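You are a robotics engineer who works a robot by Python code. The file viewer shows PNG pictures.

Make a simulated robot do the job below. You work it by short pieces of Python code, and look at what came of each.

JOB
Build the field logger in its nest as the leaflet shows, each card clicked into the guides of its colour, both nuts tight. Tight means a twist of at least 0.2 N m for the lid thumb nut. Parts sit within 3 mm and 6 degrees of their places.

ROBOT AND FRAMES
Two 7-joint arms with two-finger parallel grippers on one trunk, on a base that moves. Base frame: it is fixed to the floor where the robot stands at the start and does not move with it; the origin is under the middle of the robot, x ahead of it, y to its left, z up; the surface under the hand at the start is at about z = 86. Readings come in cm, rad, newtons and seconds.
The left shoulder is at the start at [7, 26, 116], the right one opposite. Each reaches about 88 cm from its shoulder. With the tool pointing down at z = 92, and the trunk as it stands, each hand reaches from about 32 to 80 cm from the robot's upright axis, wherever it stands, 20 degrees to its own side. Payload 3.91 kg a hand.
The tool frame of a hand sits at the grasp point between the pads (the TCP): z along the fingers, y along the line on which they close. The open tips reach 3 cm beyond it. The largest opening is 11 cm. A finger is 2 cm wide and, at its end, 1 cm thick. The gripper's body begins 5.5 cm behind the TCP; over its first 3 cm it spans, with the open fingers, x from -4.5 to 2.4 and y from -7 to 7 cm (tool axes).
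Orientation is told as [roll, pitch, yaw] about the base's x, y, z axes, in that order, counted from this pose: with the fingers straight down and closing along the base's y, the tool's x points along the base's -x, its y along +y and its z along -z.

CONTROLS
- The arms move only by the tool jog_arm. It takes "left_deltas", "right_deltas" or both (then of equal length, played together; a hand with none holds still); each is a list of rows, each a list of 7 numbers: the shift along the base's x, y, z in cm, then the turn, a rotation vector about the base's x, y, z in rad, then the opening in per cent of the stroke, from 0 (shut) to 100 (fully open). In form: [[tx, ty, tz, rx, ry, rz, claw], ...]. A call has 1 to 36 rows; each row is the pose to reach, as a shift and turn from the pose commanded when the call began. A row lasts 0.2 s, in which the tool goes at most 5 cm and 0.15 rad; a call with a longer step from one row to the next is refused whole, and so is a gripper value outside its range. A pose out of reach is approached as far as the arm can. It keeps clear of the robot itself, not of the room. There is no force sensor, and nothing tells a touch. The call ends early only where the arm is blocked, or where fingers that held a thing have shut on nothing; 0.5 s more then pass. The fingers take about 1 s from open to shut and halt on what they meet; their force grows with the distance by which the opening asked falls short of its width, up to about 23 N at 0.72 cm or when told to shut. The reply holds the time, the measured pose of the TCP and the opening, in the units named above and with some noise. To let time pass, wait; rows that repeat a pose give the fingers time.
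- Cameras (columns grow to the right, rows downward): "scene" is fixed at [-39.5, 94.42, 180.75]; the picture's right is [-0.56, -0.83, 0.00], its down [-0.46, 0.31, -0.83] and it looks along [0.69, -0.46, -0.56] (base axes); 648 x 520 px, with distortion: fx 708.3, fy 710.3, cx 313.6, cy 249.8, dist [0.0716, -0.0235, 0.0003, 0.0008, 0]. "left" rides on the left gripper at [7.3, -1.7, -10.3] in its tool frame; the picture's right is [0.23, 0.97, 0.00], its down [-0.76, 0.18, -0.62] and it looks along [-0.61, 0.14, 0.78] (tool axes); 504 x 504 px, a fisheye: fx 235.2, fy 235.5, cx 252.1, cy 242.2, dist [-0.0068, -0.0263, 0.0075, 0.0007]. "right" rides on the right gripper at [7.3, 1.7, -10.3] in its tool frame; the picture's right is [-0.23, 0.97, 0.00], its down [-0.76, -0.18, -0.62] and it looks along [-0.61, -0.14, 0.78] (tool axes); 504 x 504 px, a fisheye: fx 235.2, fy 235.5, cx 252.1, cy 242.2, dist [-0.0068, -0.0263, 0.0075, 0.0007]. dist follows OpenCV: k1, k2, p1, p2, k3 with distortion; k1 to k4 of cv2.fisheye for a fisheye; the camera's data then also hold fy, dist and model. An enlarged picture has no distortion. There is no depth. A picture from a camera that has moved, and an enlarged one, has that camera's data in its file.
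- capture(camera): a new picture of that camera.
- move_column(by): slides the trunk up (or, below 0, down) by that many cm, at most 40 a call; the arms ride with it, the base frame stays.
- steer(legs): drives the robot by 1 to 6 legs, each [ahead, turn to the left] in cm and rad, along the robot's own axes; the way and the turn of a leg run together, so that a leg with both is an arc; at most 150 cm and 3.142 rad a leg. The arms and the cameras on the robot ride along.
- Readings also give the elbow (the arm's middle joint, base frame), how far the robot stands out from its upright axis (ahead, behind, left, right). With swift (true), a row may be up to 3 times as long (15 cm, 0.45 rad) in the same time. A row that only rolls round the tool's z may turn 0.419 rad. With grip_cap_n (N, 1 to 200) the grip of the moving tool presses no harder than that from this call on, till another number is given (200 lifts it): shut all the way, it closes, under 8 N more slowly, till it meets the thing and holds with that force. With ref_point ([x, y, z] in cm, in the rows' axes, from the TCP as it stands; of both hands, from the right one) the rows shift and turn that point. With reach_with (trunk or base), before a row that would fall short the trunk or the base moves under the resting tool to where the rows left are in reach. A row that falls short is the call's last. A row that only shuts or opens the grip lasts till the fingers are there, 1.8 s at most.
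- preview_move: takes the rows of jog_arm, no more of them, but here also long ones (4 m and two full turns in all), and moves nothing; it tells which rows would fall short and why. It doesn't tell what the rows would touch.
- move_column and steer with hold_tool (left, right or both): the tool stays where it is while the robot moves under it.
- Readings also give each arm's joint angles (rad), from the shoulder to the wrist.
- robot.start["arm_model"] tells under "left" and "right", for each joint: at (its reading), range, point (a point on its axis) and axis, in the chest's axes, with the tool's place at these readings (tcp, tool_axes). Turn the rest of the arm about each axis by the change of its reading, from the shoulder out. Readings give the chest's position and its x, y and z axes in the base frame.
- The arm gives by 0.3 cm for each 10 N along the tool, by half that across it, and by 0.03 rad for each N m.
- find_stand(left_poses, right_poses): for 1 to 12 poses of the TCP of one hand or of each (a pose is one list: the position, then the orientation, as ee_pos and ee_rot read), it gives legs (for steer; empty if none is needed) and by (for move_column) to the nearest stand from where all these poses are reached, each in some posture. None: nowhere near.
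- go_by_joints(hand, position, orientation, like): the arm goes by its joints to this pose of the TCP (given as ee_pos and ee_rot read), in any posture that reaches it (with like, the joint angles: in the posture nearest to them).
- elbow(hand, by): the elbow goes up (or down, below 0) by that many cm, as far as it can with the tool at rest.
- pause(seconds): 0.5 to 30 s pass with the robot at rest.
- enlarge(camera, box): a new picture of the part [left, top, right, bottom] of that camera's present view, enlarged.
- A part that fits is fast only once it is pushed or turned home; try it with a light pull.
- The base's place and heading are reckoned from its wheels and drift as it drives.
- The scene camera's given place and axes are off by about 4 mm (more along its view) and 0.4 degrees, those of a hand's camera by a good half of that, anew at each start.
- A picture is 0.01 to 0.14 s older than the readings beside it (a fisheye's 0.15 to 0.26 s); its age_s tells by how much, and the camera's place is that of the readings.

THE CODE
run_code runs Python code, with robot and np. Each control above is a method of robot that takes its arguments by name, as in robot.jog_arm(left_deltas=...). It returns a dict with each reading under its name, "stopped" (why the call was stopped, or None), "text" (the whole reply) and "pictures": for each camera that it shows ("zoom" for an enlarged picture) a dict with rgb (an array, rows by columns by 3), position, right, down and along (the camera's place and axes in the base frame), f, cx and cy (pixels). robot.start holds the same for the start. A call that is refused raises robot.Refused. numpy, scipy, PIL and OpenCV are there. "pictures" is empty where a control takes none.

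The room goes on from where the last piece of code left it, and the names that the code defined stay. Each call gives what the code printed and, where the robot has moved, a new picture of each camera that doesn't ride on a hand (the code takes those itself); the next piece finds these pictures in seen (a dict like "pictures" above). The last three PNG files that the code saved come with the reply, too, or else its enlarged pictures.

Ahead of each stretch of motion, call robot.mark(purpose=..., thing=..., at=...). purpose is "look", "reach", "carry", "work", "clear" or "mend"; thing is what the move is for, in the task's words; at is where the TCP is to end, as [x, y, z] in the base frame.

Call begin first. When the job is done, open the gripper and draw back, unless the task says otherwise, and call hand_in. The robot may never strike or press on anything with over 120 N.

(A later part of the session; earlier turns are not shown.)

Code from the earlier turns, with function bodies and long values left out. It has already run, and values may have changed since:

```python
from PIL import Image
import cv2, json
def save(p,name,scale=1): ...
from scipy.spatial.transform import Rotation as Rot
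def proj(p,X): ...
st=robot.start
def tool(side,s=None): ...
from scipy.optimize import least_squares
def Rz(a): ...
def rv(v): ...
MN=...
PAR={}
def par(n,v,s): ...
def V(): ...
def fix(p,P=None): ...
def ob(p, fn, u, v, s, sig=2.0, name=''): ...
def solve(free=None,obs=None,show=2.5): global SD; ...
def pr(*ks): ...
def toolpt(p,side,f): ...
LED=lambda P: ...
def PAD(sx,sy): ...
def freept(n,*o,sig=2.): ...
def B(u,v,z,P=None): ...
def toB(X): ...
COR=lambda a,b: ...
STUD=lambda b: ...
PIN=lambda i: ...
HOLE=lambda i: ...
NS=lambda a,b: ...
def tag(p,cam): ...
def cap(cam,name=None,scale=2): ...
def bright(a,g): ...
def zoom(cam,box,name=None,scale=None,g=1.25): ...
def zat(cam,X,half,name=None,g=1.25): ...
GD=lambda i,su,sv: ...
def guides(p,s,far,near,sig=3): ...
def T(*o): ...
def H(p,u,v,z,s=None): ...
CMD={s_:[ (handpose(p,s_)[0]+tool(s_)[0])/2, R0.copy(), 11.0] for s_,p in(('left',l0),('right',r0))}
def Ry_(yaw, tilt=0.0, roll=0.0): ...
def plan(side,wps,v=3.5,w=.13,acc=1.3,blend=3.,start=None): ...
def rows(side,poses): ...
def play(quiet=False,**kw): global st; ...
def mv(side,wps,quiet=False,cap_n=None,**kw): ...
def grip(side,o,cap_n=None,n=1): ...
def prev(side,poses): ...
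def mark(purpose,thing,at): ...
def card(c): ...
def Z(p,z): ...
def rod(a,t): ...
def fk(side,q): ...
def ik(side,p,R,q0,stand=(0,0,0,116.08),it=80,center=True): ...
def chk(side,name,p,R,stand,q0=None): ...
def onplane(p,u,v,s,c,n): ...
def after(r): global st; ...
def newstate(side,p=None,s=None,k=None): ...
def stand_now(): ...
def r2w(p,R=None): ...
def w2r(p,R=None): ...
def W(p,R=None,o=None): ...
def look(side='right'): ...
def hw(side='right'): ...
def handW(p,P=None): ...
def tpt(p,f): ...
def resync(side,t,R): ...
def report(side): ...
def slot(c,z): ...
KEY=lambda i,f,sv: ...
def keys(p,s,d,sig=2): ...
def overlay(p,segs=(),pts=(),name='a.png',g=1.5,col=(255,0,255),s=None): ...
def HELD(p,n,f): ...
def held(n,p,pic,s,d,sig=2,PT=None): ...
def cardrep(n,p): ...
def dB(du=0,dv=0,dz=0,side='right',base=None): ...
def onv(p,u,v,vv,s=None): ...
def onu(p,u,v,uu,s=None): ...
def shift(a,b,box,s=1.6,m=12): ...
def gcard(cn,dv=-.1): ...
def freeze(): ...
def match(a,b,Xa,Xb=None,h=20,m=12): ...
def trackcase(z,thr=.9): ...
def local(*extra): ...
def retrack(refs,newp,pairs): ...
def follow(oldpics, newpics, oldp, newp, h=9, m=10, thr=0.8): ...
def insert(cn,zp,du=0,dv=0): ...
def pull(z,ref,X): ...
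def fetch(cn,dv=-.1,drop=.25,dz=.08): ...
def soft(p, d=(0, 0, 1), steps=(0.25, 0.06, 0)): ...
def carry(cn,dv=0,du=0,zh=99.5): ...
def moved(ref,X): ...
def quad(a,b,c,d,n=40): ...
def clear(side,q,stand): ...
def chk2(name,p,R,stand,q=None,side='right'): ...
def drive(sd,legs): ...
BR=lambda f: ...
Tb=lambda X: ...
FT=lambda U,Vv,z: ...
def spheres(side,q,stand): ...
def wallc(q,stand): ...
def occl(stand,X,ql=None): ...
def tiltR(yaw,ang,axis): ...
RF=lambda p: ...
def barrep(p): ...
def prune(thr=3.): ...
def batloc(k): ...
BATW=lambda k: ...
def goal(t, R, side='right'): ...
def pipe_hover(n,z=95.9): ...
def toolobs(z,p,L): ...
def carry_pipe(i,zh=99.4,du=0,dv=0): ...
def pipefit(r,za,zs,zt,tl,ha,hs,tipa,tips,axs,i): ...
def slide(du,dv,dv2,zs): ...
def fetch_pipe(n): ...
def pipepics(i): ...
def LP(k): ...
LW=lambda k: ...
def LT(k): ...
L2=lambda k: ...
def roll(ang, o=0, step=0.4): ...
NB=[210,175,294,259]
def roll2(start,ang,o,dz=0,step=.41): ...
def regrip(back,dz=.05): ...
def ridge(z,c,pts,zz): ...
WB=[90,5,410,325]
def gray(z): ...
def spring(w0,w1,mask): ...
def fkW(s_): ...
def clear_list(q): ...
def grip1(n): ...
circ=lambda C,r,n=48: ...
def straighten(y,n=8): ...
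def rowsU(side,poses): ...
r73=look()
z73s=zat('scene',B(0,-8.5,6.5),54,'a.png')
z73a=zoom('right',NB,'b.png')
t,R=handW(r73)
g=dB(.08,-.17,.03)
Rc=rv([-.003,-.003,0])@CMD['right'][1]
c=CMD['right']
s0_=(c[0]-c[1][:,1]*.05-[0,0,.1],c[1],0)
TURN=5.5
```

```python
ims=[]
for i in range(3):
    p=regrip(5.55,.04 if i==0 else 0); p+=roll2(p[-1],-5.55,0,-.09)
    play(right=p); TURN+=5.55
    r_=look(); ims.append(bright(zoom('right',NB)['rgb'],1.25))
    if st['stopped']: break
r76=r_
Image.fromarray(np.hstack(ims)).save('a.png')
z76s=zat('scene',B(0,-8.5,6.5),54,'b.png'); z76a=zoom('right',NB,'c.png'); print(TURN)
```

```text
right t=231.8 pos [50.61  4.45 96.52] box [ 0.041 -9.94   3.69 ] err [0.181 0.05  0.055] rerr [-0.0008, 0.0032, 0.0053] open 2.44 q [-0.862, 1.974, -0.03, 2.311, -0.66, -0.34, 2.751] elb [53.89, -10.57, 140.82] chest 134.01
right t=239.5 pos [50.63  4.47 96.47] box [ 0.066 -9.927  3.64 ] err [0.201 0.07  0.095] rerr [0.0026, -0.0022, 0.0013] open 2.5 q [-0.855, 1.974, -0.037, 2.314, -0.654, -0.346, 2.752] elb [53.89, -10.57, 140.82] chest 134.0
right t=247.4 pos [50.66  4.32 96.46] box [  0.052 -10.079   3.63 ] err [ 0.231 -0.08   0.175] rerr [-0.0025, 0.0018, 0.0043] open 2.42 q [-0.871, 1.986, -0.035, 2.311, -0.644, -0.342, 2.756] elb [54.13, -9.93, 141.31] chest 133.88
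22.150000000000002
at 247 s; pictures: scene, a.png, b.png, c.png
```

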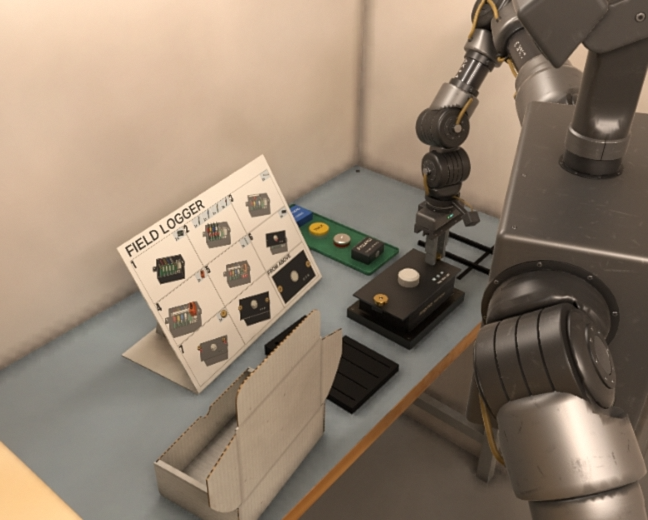

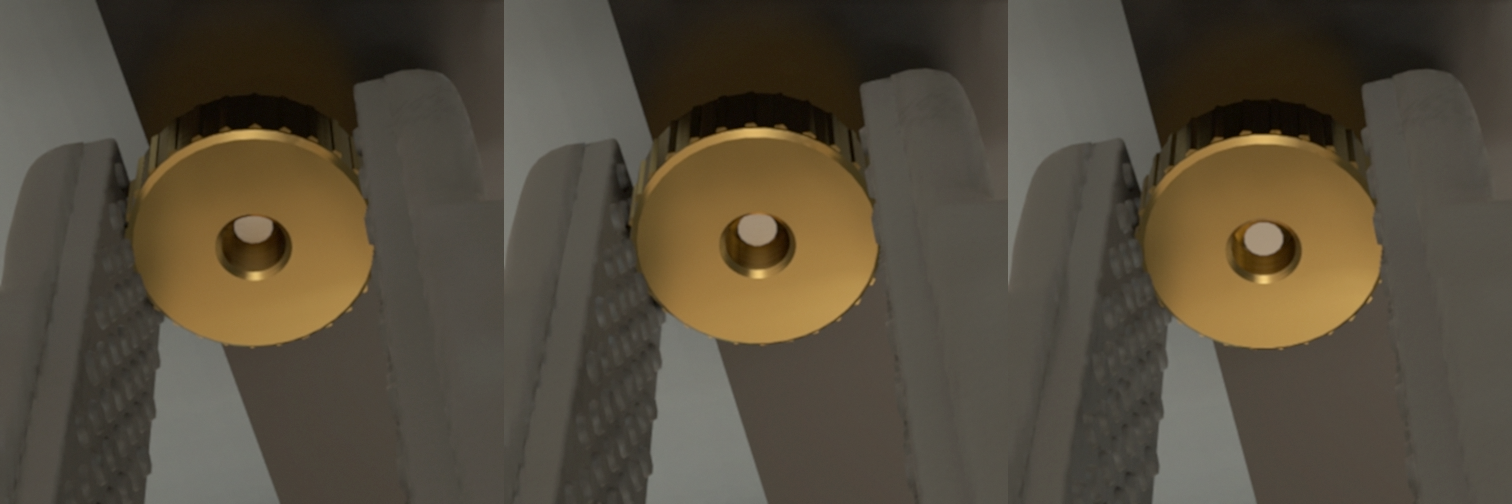

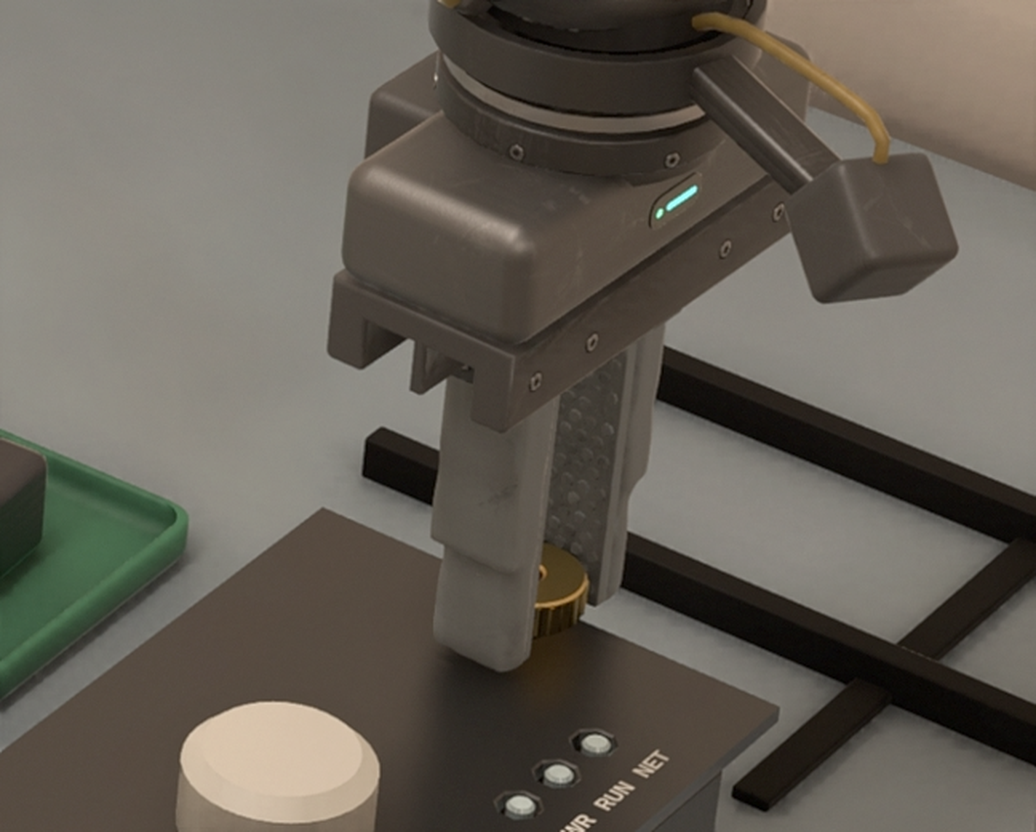

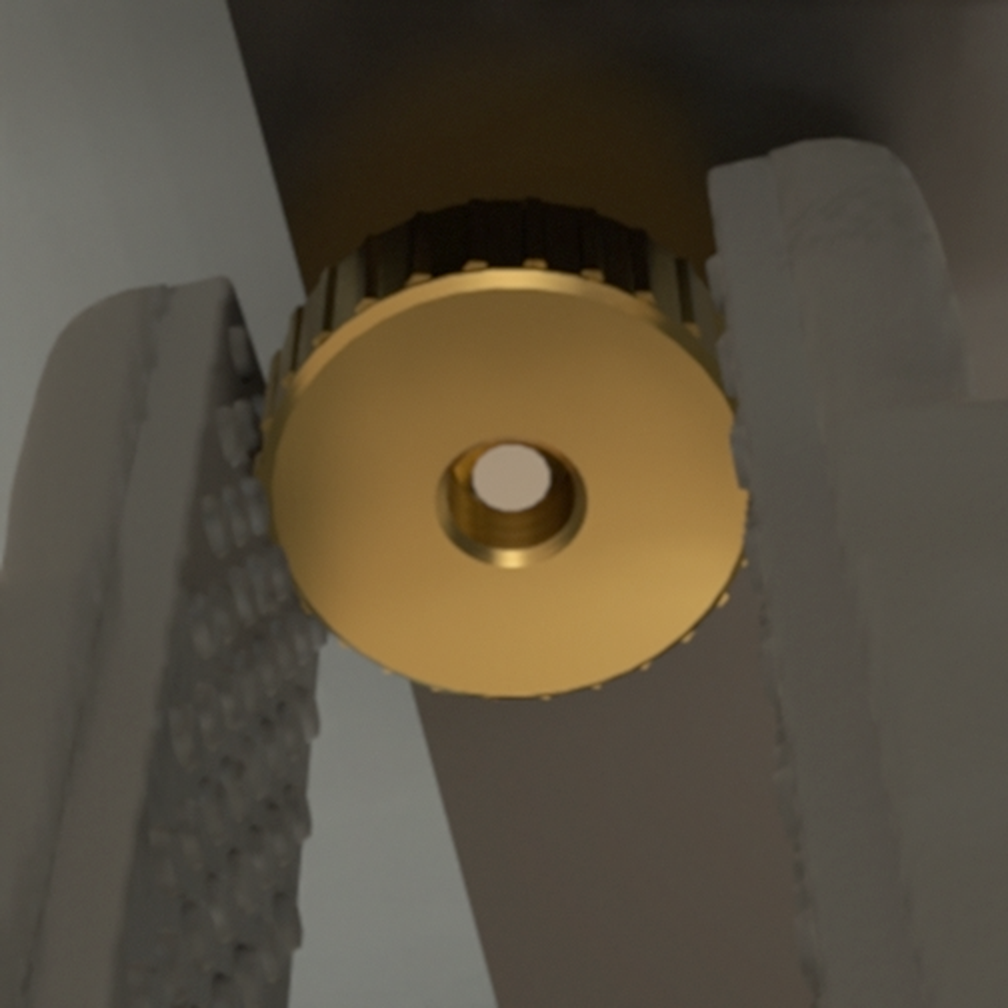

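```python
def steps(start,st_,o=0,dz=0):
    a=np.cumsum(st_); return [(start[0]+[0,0,dz*x/a[-1]],Rz(-x)@start[1],o) for x in a]
TQ=[]
def rec():
    r=look(); d=dict(turn=TURN,r=r,nb=zoom('right',NB),w=zoom('right',WB),s=zat('scene',B(0,-9.67,1.5),14),S=zat('scene',B(0,-9.67,9),54),cmd=CMD['right'][1].copy(),st=dict(st)); TQ.append(d); return d
p=regrip(5.55,0); p+=steps(p[-1],[.3,.41,.41,.41,.41,.4,.25,.08,.025,.005],0,-.04)
play(right=p); TURN+=2.7
d=rec(); save(bright(d['nb']['rgb'],1.25),'a.png',2); save(bright(d['s']['rgb'],1.4),'b.png',1.6); save(bright(d['w']['rgb'],1.25),'c.png',2)
```

```text
right t=254.0 pos [50.69  4.31 96.43] box [  0.078 -10.097   3.6  ] err [ 0.261 -0.09   0.185] rerr [-0.001, -0.0002, 0.0043] open 2.48 q [-0.871, 1.977, -0.03, 2.311, -0.649, -0.347, -0.099] elb [54.29, -10.41, 141.04] chest 133.93
at 254 s; pictures: scene, a.png, b.png, c.png
```

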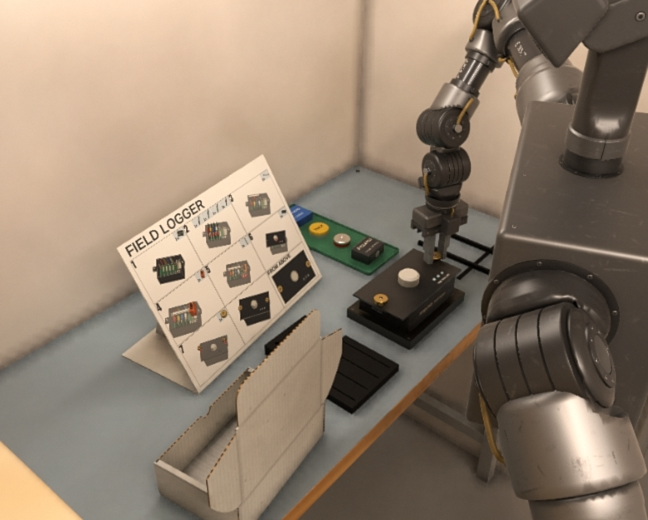

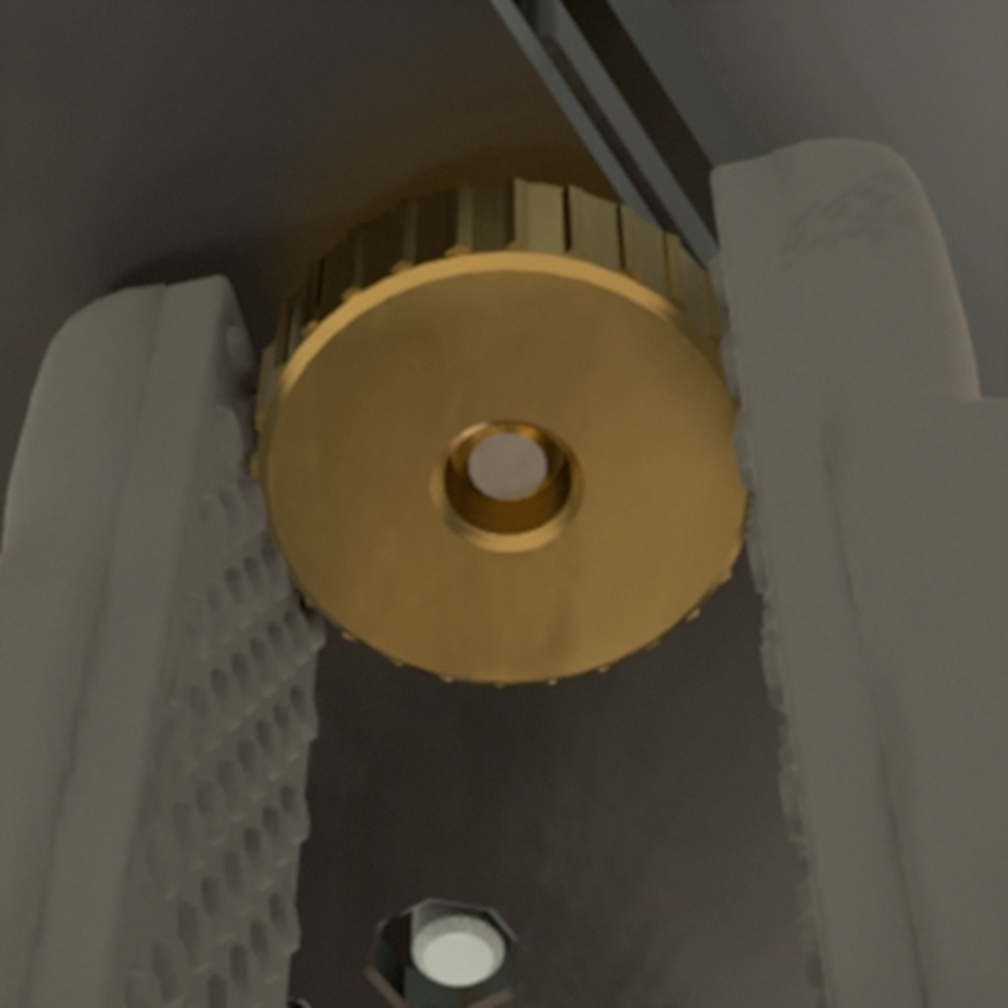

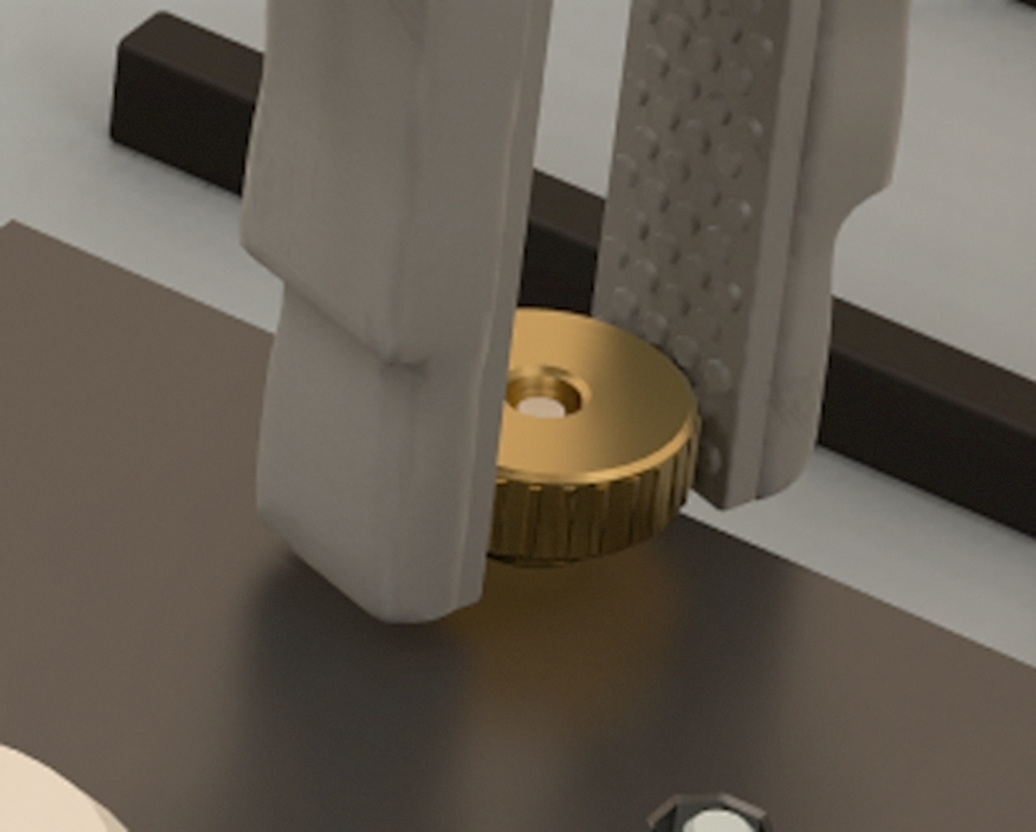

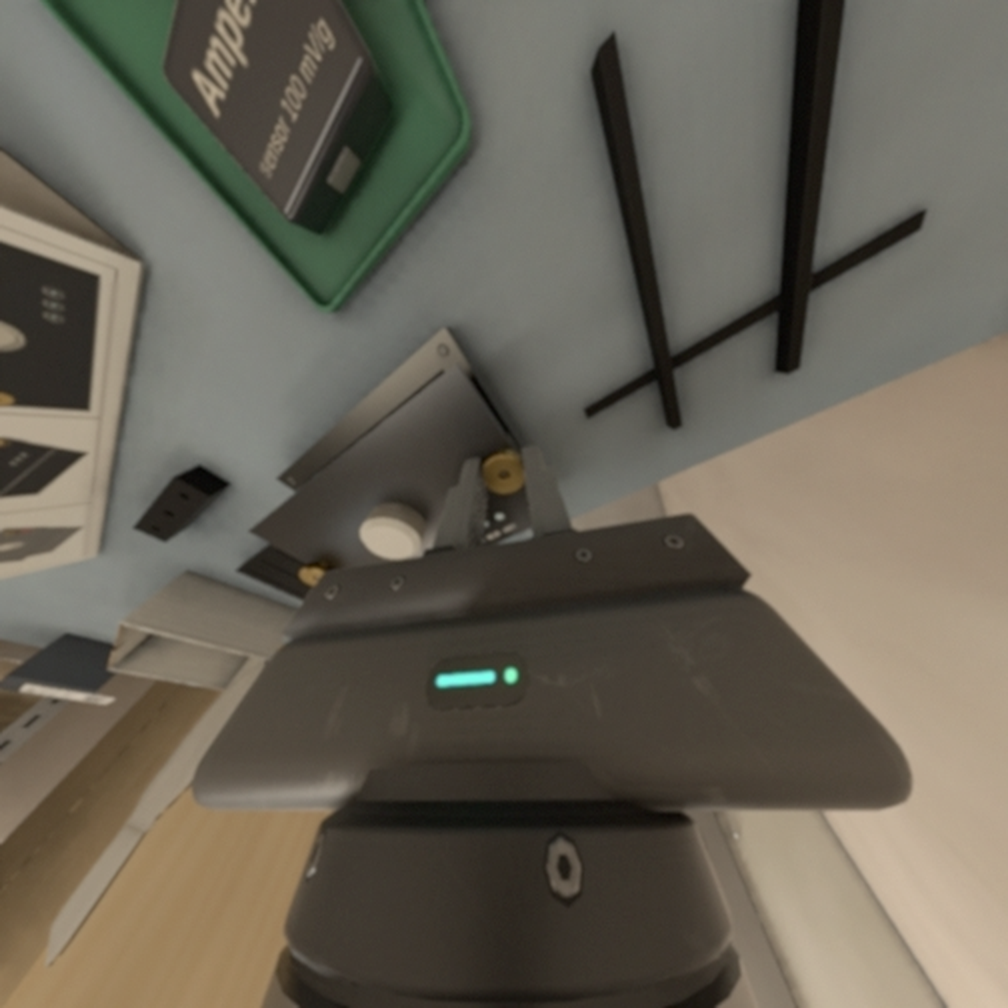

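```python
for i in range(4):
    play(right=steps(CMD['right'],[.13,.055,.015]),quiet=True); TURN+=.2
    d=rec()
    print(round(TURN,2),st['clock'],np.round(Rot.from_matrix(tool('right')[1]@CMD['right'][1].T).as_rotvec(),4).tolist(),st['right_opening'],st['right_joint angles'][6],np.round(tool('right')[0]-CMD['right'][0],2))
    if st['stopped']: break
Image.fromarray(np.vstack([bright(d['nb']['rgb'],1.4)[70:170,100:400] for d in TQ])).resize((900,300*len(TQ)),Image.LANCZOS).save('a.png')
Image.fromarray(np.vstack([bright(d['s']['rgb'],1.8)[275:355,220:460] for d in TQ])).resize((960,320*len(TQ)),Image.LANCZOS).save('b.png')
```

```text
25.05 255.3 [0.0014, -0.0027, 0.0053] 2.48 0.098 [ 0.26 -0.09  0.19]
25.25 256.2 [0.0008, -0.0052, 0.0053] 2.48 0.298 [ 0.26 -0.09  0.19]
25.45 257.4 [-0.0004, -0.0038, 0.0063] 2.48 0.499 [ 0.26 -0.09  0.18]
25.65 258.3 [-0.0018, -0.0029, 0.0083] 2.49 0.7 [ 0.13 -0.05  0.17]
at 258 s; pictures: scene, a.png, b.png
```

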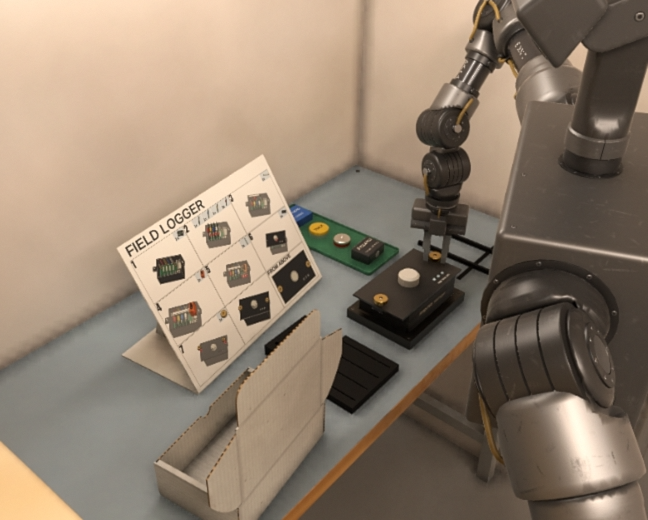

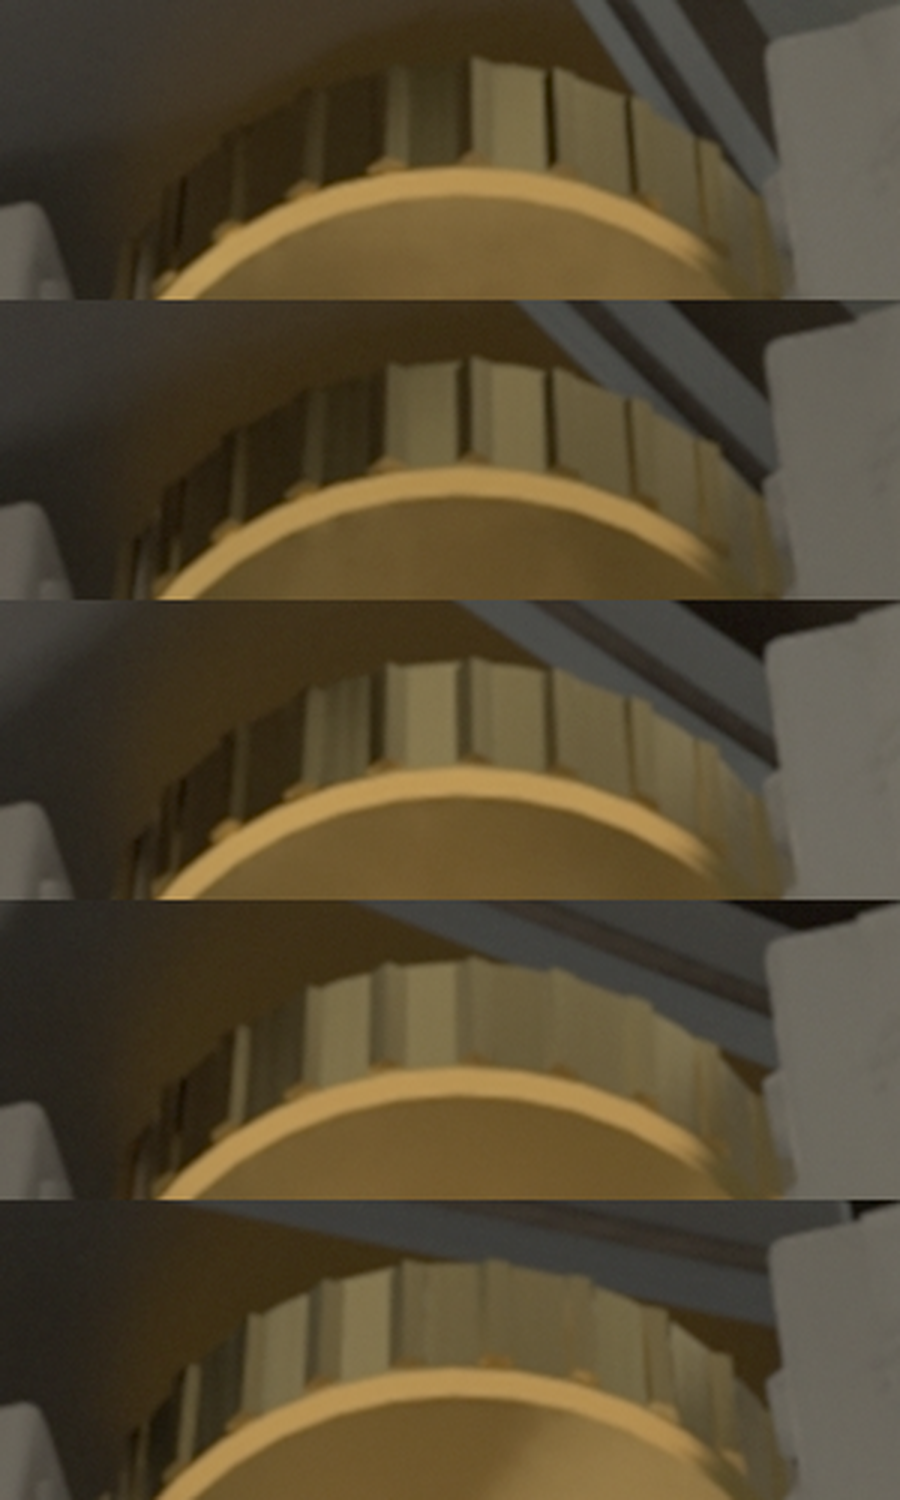

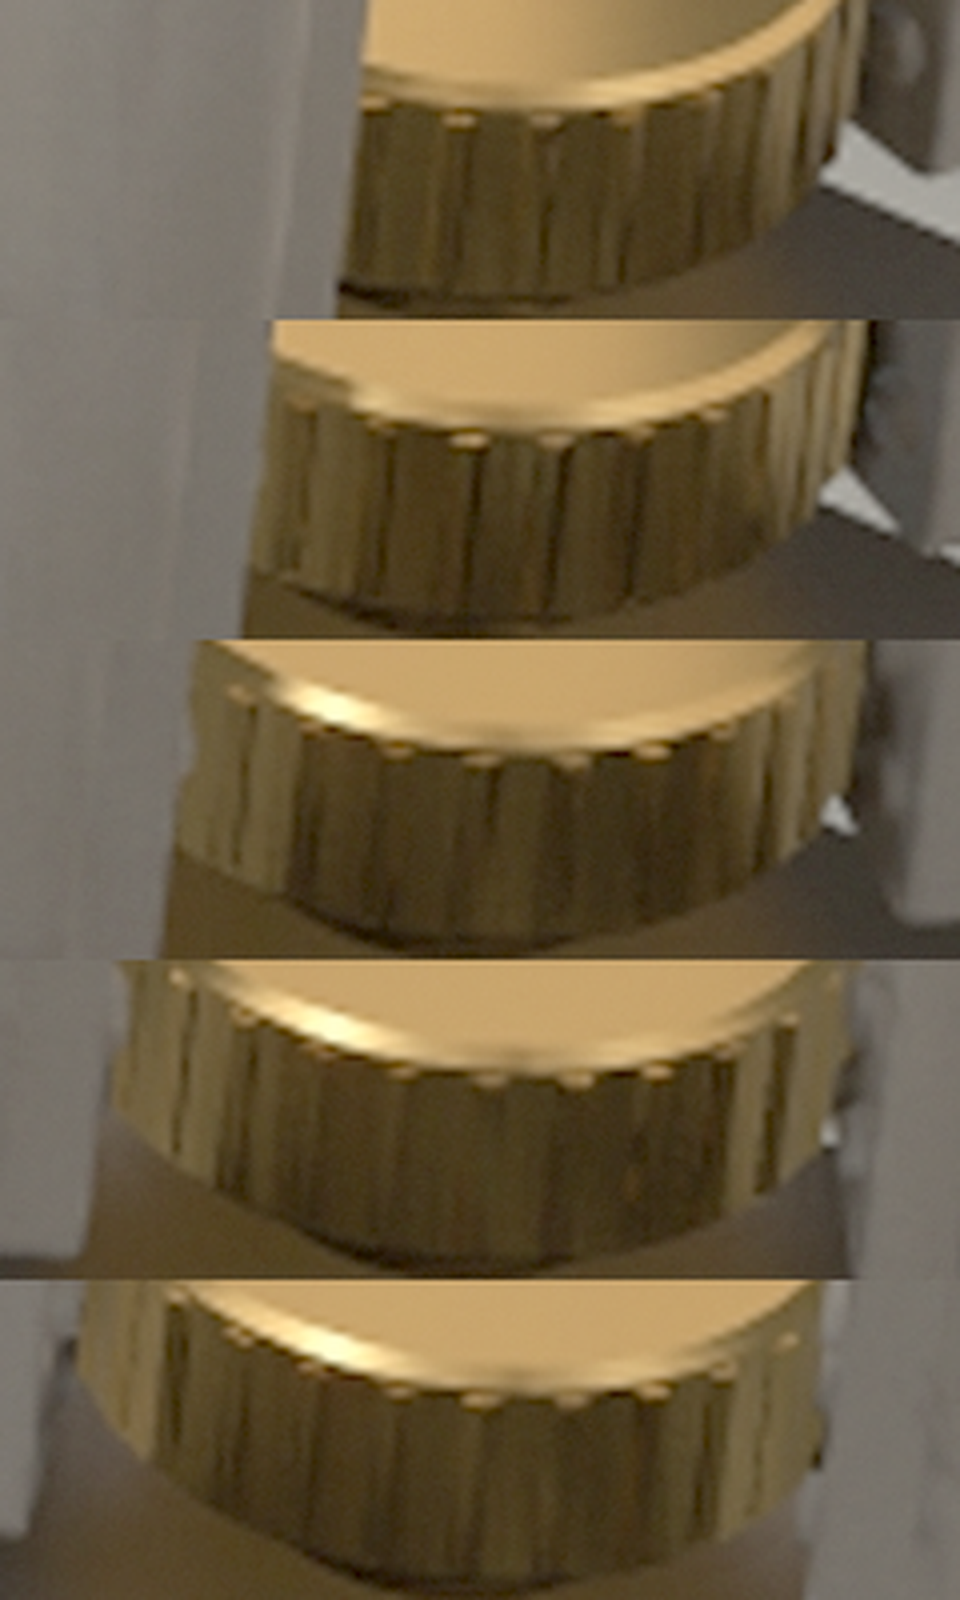

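```python
def relrot(w0,w1,dR):
    # turn of the hand between two wide pictures, starting from the commanded turn dR
    M=np.array([w0['right'],w0['down'],w0['along']]).T; Kc=np.array([[w0['f'],0,w0['cx']],[0,w0['f'],w0['cy']],[0,0,1]])
    pos=np.array(w0['position']); tcp=pos-M@ (MN['right'][1].T@MN['right'][0])
    g0,g1=gray(w0),gray(w1); g1=np.clip(g1.astype(float)*g0.mean()/g1.mean(),0,255).astype(np.uint8)
    tt=dR@(pos-tcp)+tcp-pos; hgt=pos[2]-87.
    Hm=Kc@(dR@M).T@(np.eye(3)+np.outer(tt,[0,0,1])/hgt)@M@np.linalg.inv(Kc)
    gw=cv2.warpPerspective(g1,Hm,(504,504),flags=cv2.INTER_CUBIC|cv2.WARP_INVERSE_MAP)
    m=np.full((504,504),255,np.uint8); m[250:,90:465]=0; m[215:,205:295]=0
    m=cv2.erode(m&cv2.warpPerspective(m,Hm,(504,504),flags=cv2.WARP_INVERSE_MAP),np.ones((21,21)),borderValue=0)
    p0=cv2.goodFeaturesToTrack(g0,250,.02,6,mask=m); pw,ok,er=cv2.calcOpticalFlowPyrLK(g0,gw,p0,None,winSize=(13,13))
    p1=cv2.perspectiveTransform(pw,Hm); p0,p1=p0[ok==1],p1[ok==1]
    ray=lambda p:(lambda d:d/np.linalg.norm(d,axis=1)[:,None])(np.c_[p,np.ones(len(p))]@np.linalg.inv(Kc).T@M.T)
    a,b=ray(p0),ray(p1)@dR.T
    def f(x):
        t_=tt+x[3:]; bb=b@rv(x[:3]).T; n=np.cross(t_/np.linalg.norm(t_),a)
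        return np.r_[(n*bb).sum(1)/np.maximum(np.linalg.norm(n,axis=1),.2)/1e-3,x[3:]/.04]
    so=least_squares(f,np.zeros(6),loss='cauchy',f_scale=1.); return so.x.round(4).tolist(),len(a),np.sqrt(np.diag(np.linalg.inv(so.jac.T@so.jac)))[2].round(4)
for a,b in zip(TQ[:-1],TQ[1:]):
    print(round(b['turn'],2),relrot(a['w'],b['w'],b['cmd']@a['cmd'].T),b['w']['age_s'],b['st']['right_joint angles'])
for a,b in zip(TQ[:-1],TQ[1:]):
    print([np.round(np.array(match(a['S'],b['S'],X)[0])-proj(fix(a['S']),X)[0],2) for X in [B(-5.97,-10.67,.4),B(5.9,-10.67,.4),B(-3.6,-6.9,.35)]])
save(bright(TQ[-1]['S']['rgb'],1.25),'a.png',1.6); save(bright(TQ[-1]['nb']['rgb'],1.25),'b.png',2)
```

```text
25.05 ([0.0007, 0.0009, 0.0024, 0.0175, -0.0058, 0.007], 72, np.float64(0.0004)) 0.225 [-0.869, 1.974, -0.03, 2.313, -0.651, -0.351, 0.098]
25.25 ([0.0004, -0.0007, 0.0248, 0.0106, -0.0063, -0.0183], 73, np.float64(0.0004)) 0.211 [-0.867, 1.972, -0.03, 2.314, -0.654, -0.353, 0.298]
25.45 ([0.0006, -0.0003, -0.0226, -0.0092, 0.0101, -0.0347], 62, np.float64(0.0004)) 0.197 [-0.873, 1.972, -0.024, 2.311, -0.656, -0.349, 0.499]
25.65 ([0.0014, -0.0014, 0.0167, 0.0055, -0.0067, -0.0645], 47, np.float64(0.0007)) 0.2 [-0.876, 1.972, -0.021, 2.311, -0.658, -0.351, 0.7]
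[array([0.01, 0.  ]), array([-0.02,  0.02]), array([0., 0.])]
[array([0.06, 0.02]), array([0.22, 0.06]), array([0., 0.])]
[array([-0.13,  0.  ]), array([0.01, 0.01]), array([0., 0.])]
[array([ 0.16, -0.02]), array([0.01, 0.01]), array([0., 0.])]
at 258 s; pictures: a.png, b.png
```

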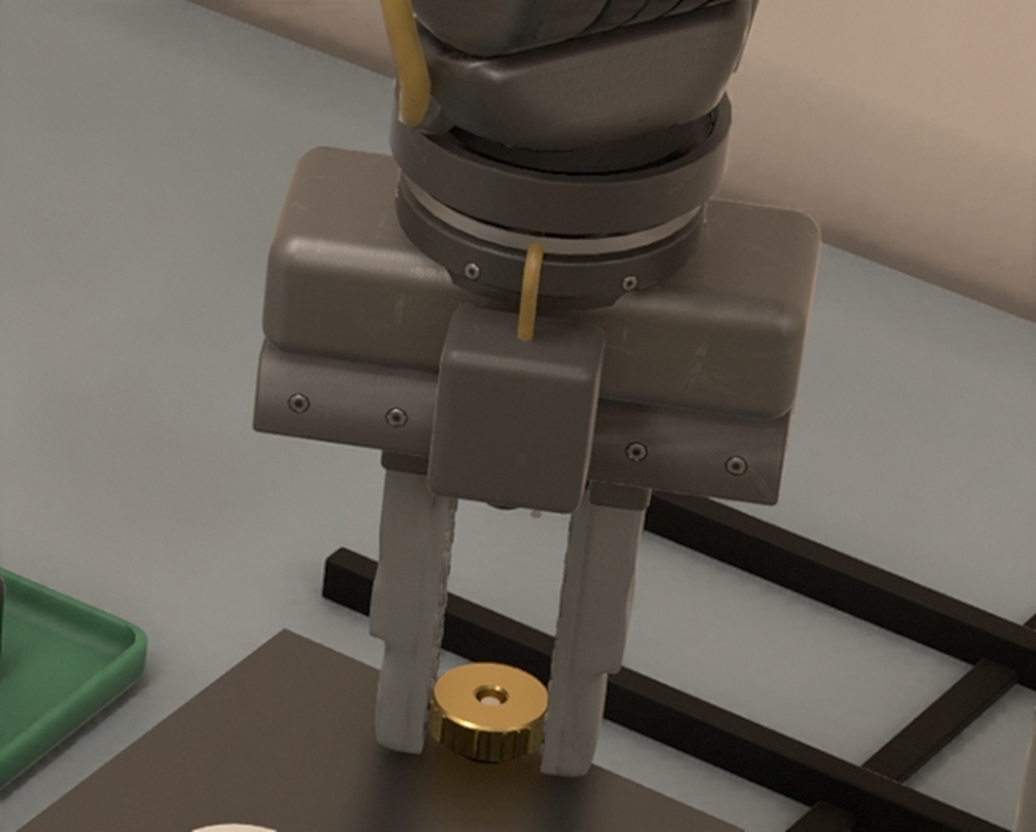

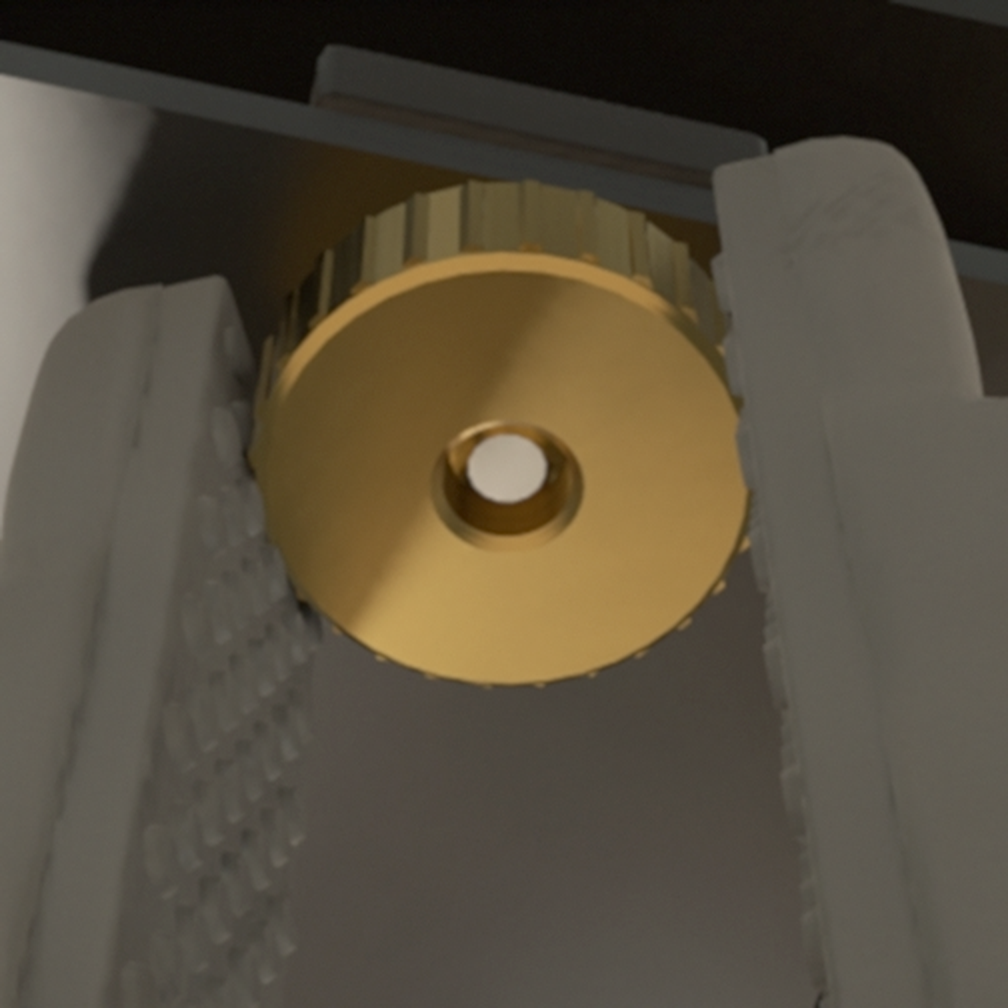

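```python
play(right=steps(CMD['right'],[.14,.17,.16,.09,.03,.008,.002])); TURN+=.6
d=rec()
Image.fromarray(np.vstack([bright(d['s']['rgb'],1.8)[275:355,220:460] for d in TQ[-3:]])).resize((960,320*3),Image.LANCZOS).save('a.png')
save(bright(TQ[-1]['S']['rgb'],1.25),'b.png',1.6); save(bright(TQ[-1]['nb']['rgb'],1.25),'c.png',2)
```

```text
right t=260.0 pos [50.48  4.35 96.34] box [ -0.112 -10.      3.51 ] err [ 0.051 -0.05   0.095] rerr [-0.0062, -0.0007, 0.0083] open 2.49 q [-0.883, 1.981, -0.023, 2.306, -0.648, -0.346, 1.299] elb [54.5, -10.11, 141.14] chest 134.01
at 260 s; pictures: scene, a.png, b.png, c.png
```

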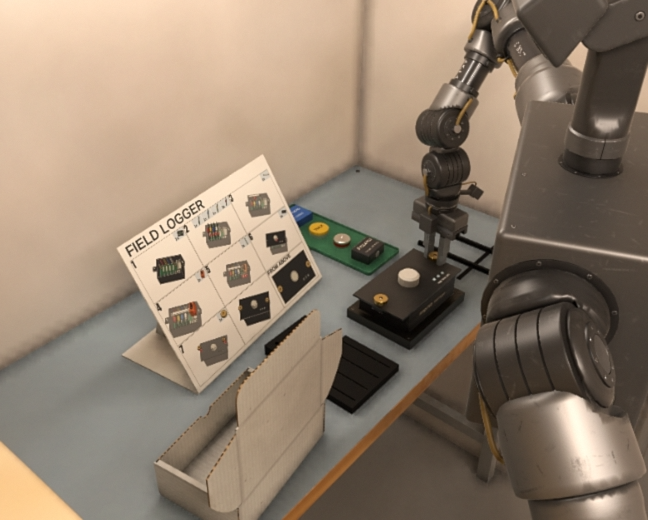

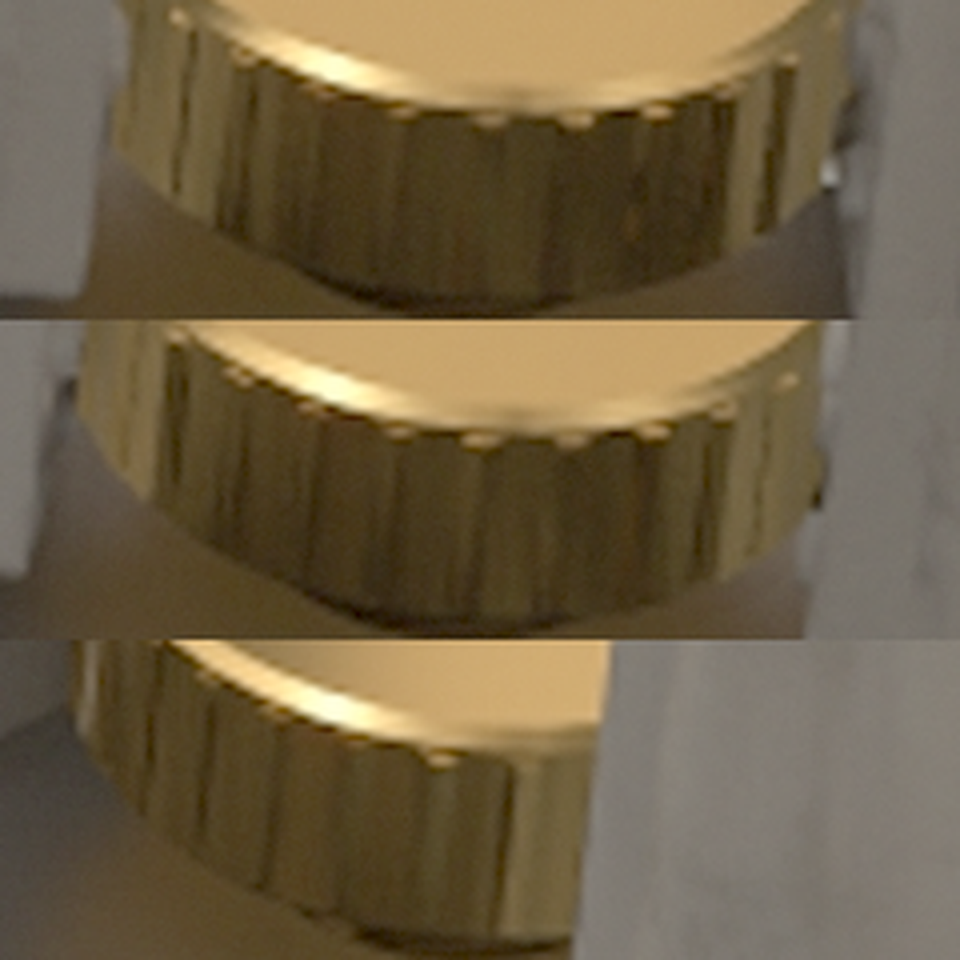

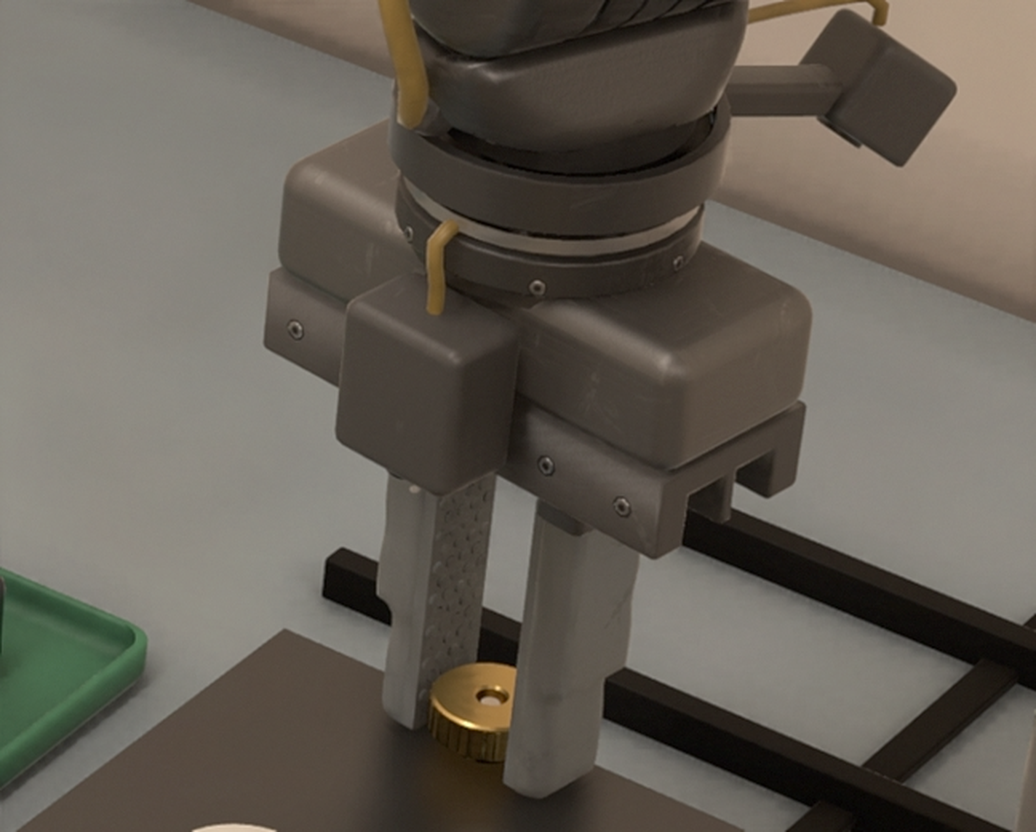

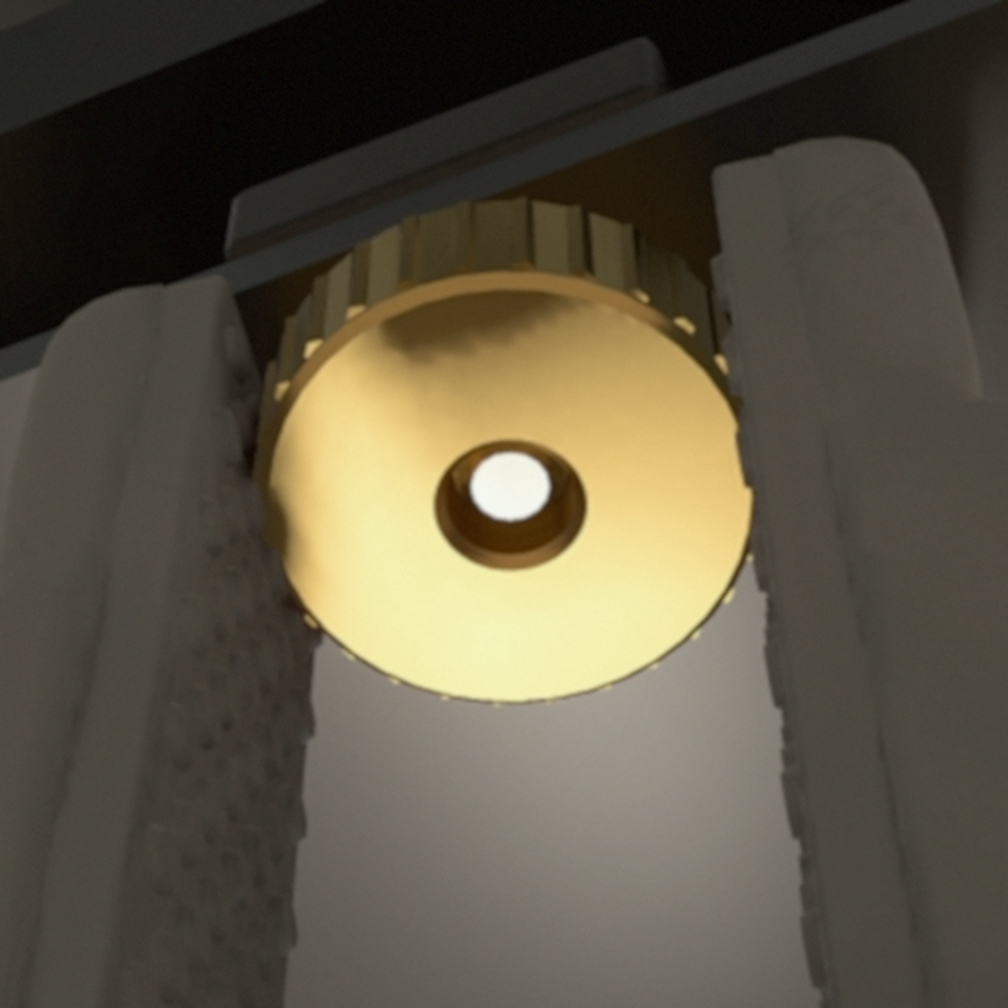

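```python
c0=CMD['right'][0].copy(); Rc=CMD['right'][1]
play(right=[(c0-[0,0,d_],Rc,0) for d_ in(.25,.5,.62,.65)])
d=rec()
save(bright(TQ[-1]['S']['rgb'],1.25),'b.png',1.6); save(bright(TQ[-1]['nb']['rgb'],1.25),'c.png',2)
g0,g1=gray(TQ[-2]['S']),gray(TQ[-1]['S'])
p0=np.float32([(295,329),(546,465),(622,507),(537,288),(678,262),(540,795),(284,630)]).reshape(-1,1,2)/1.6
p1,ok,_=cv2.calcOpticalFlowPyrLK(g0,g1,p0,None,winSize=(17,17)); print(((p1-p0)*1.6).reshape(-1,2))
```

```text
right t=260.9 pos [50.59  4.44 96.22] box [ 0.019 -9.944  3.39 ] err [0.161 0.04  0.625] rerr [-0.009, -0.0031, 0.0073] open 2.49 q [-0.902, 1.986, -0.01, 2.302, -0.646, -0.351, 1.307] elb [54.54, -9.77, 140.93] chest 134.02
[[-1.802  5.956]
 [-3.34   7.911]
 [-4.006  8.541]
 [-3.838  8.259]
 [-3.402  8.442]
 [-1.9    5.82 ]
 [-0.058  0.097]]
at 261 s; pictures: scene, b.png, c.png
```

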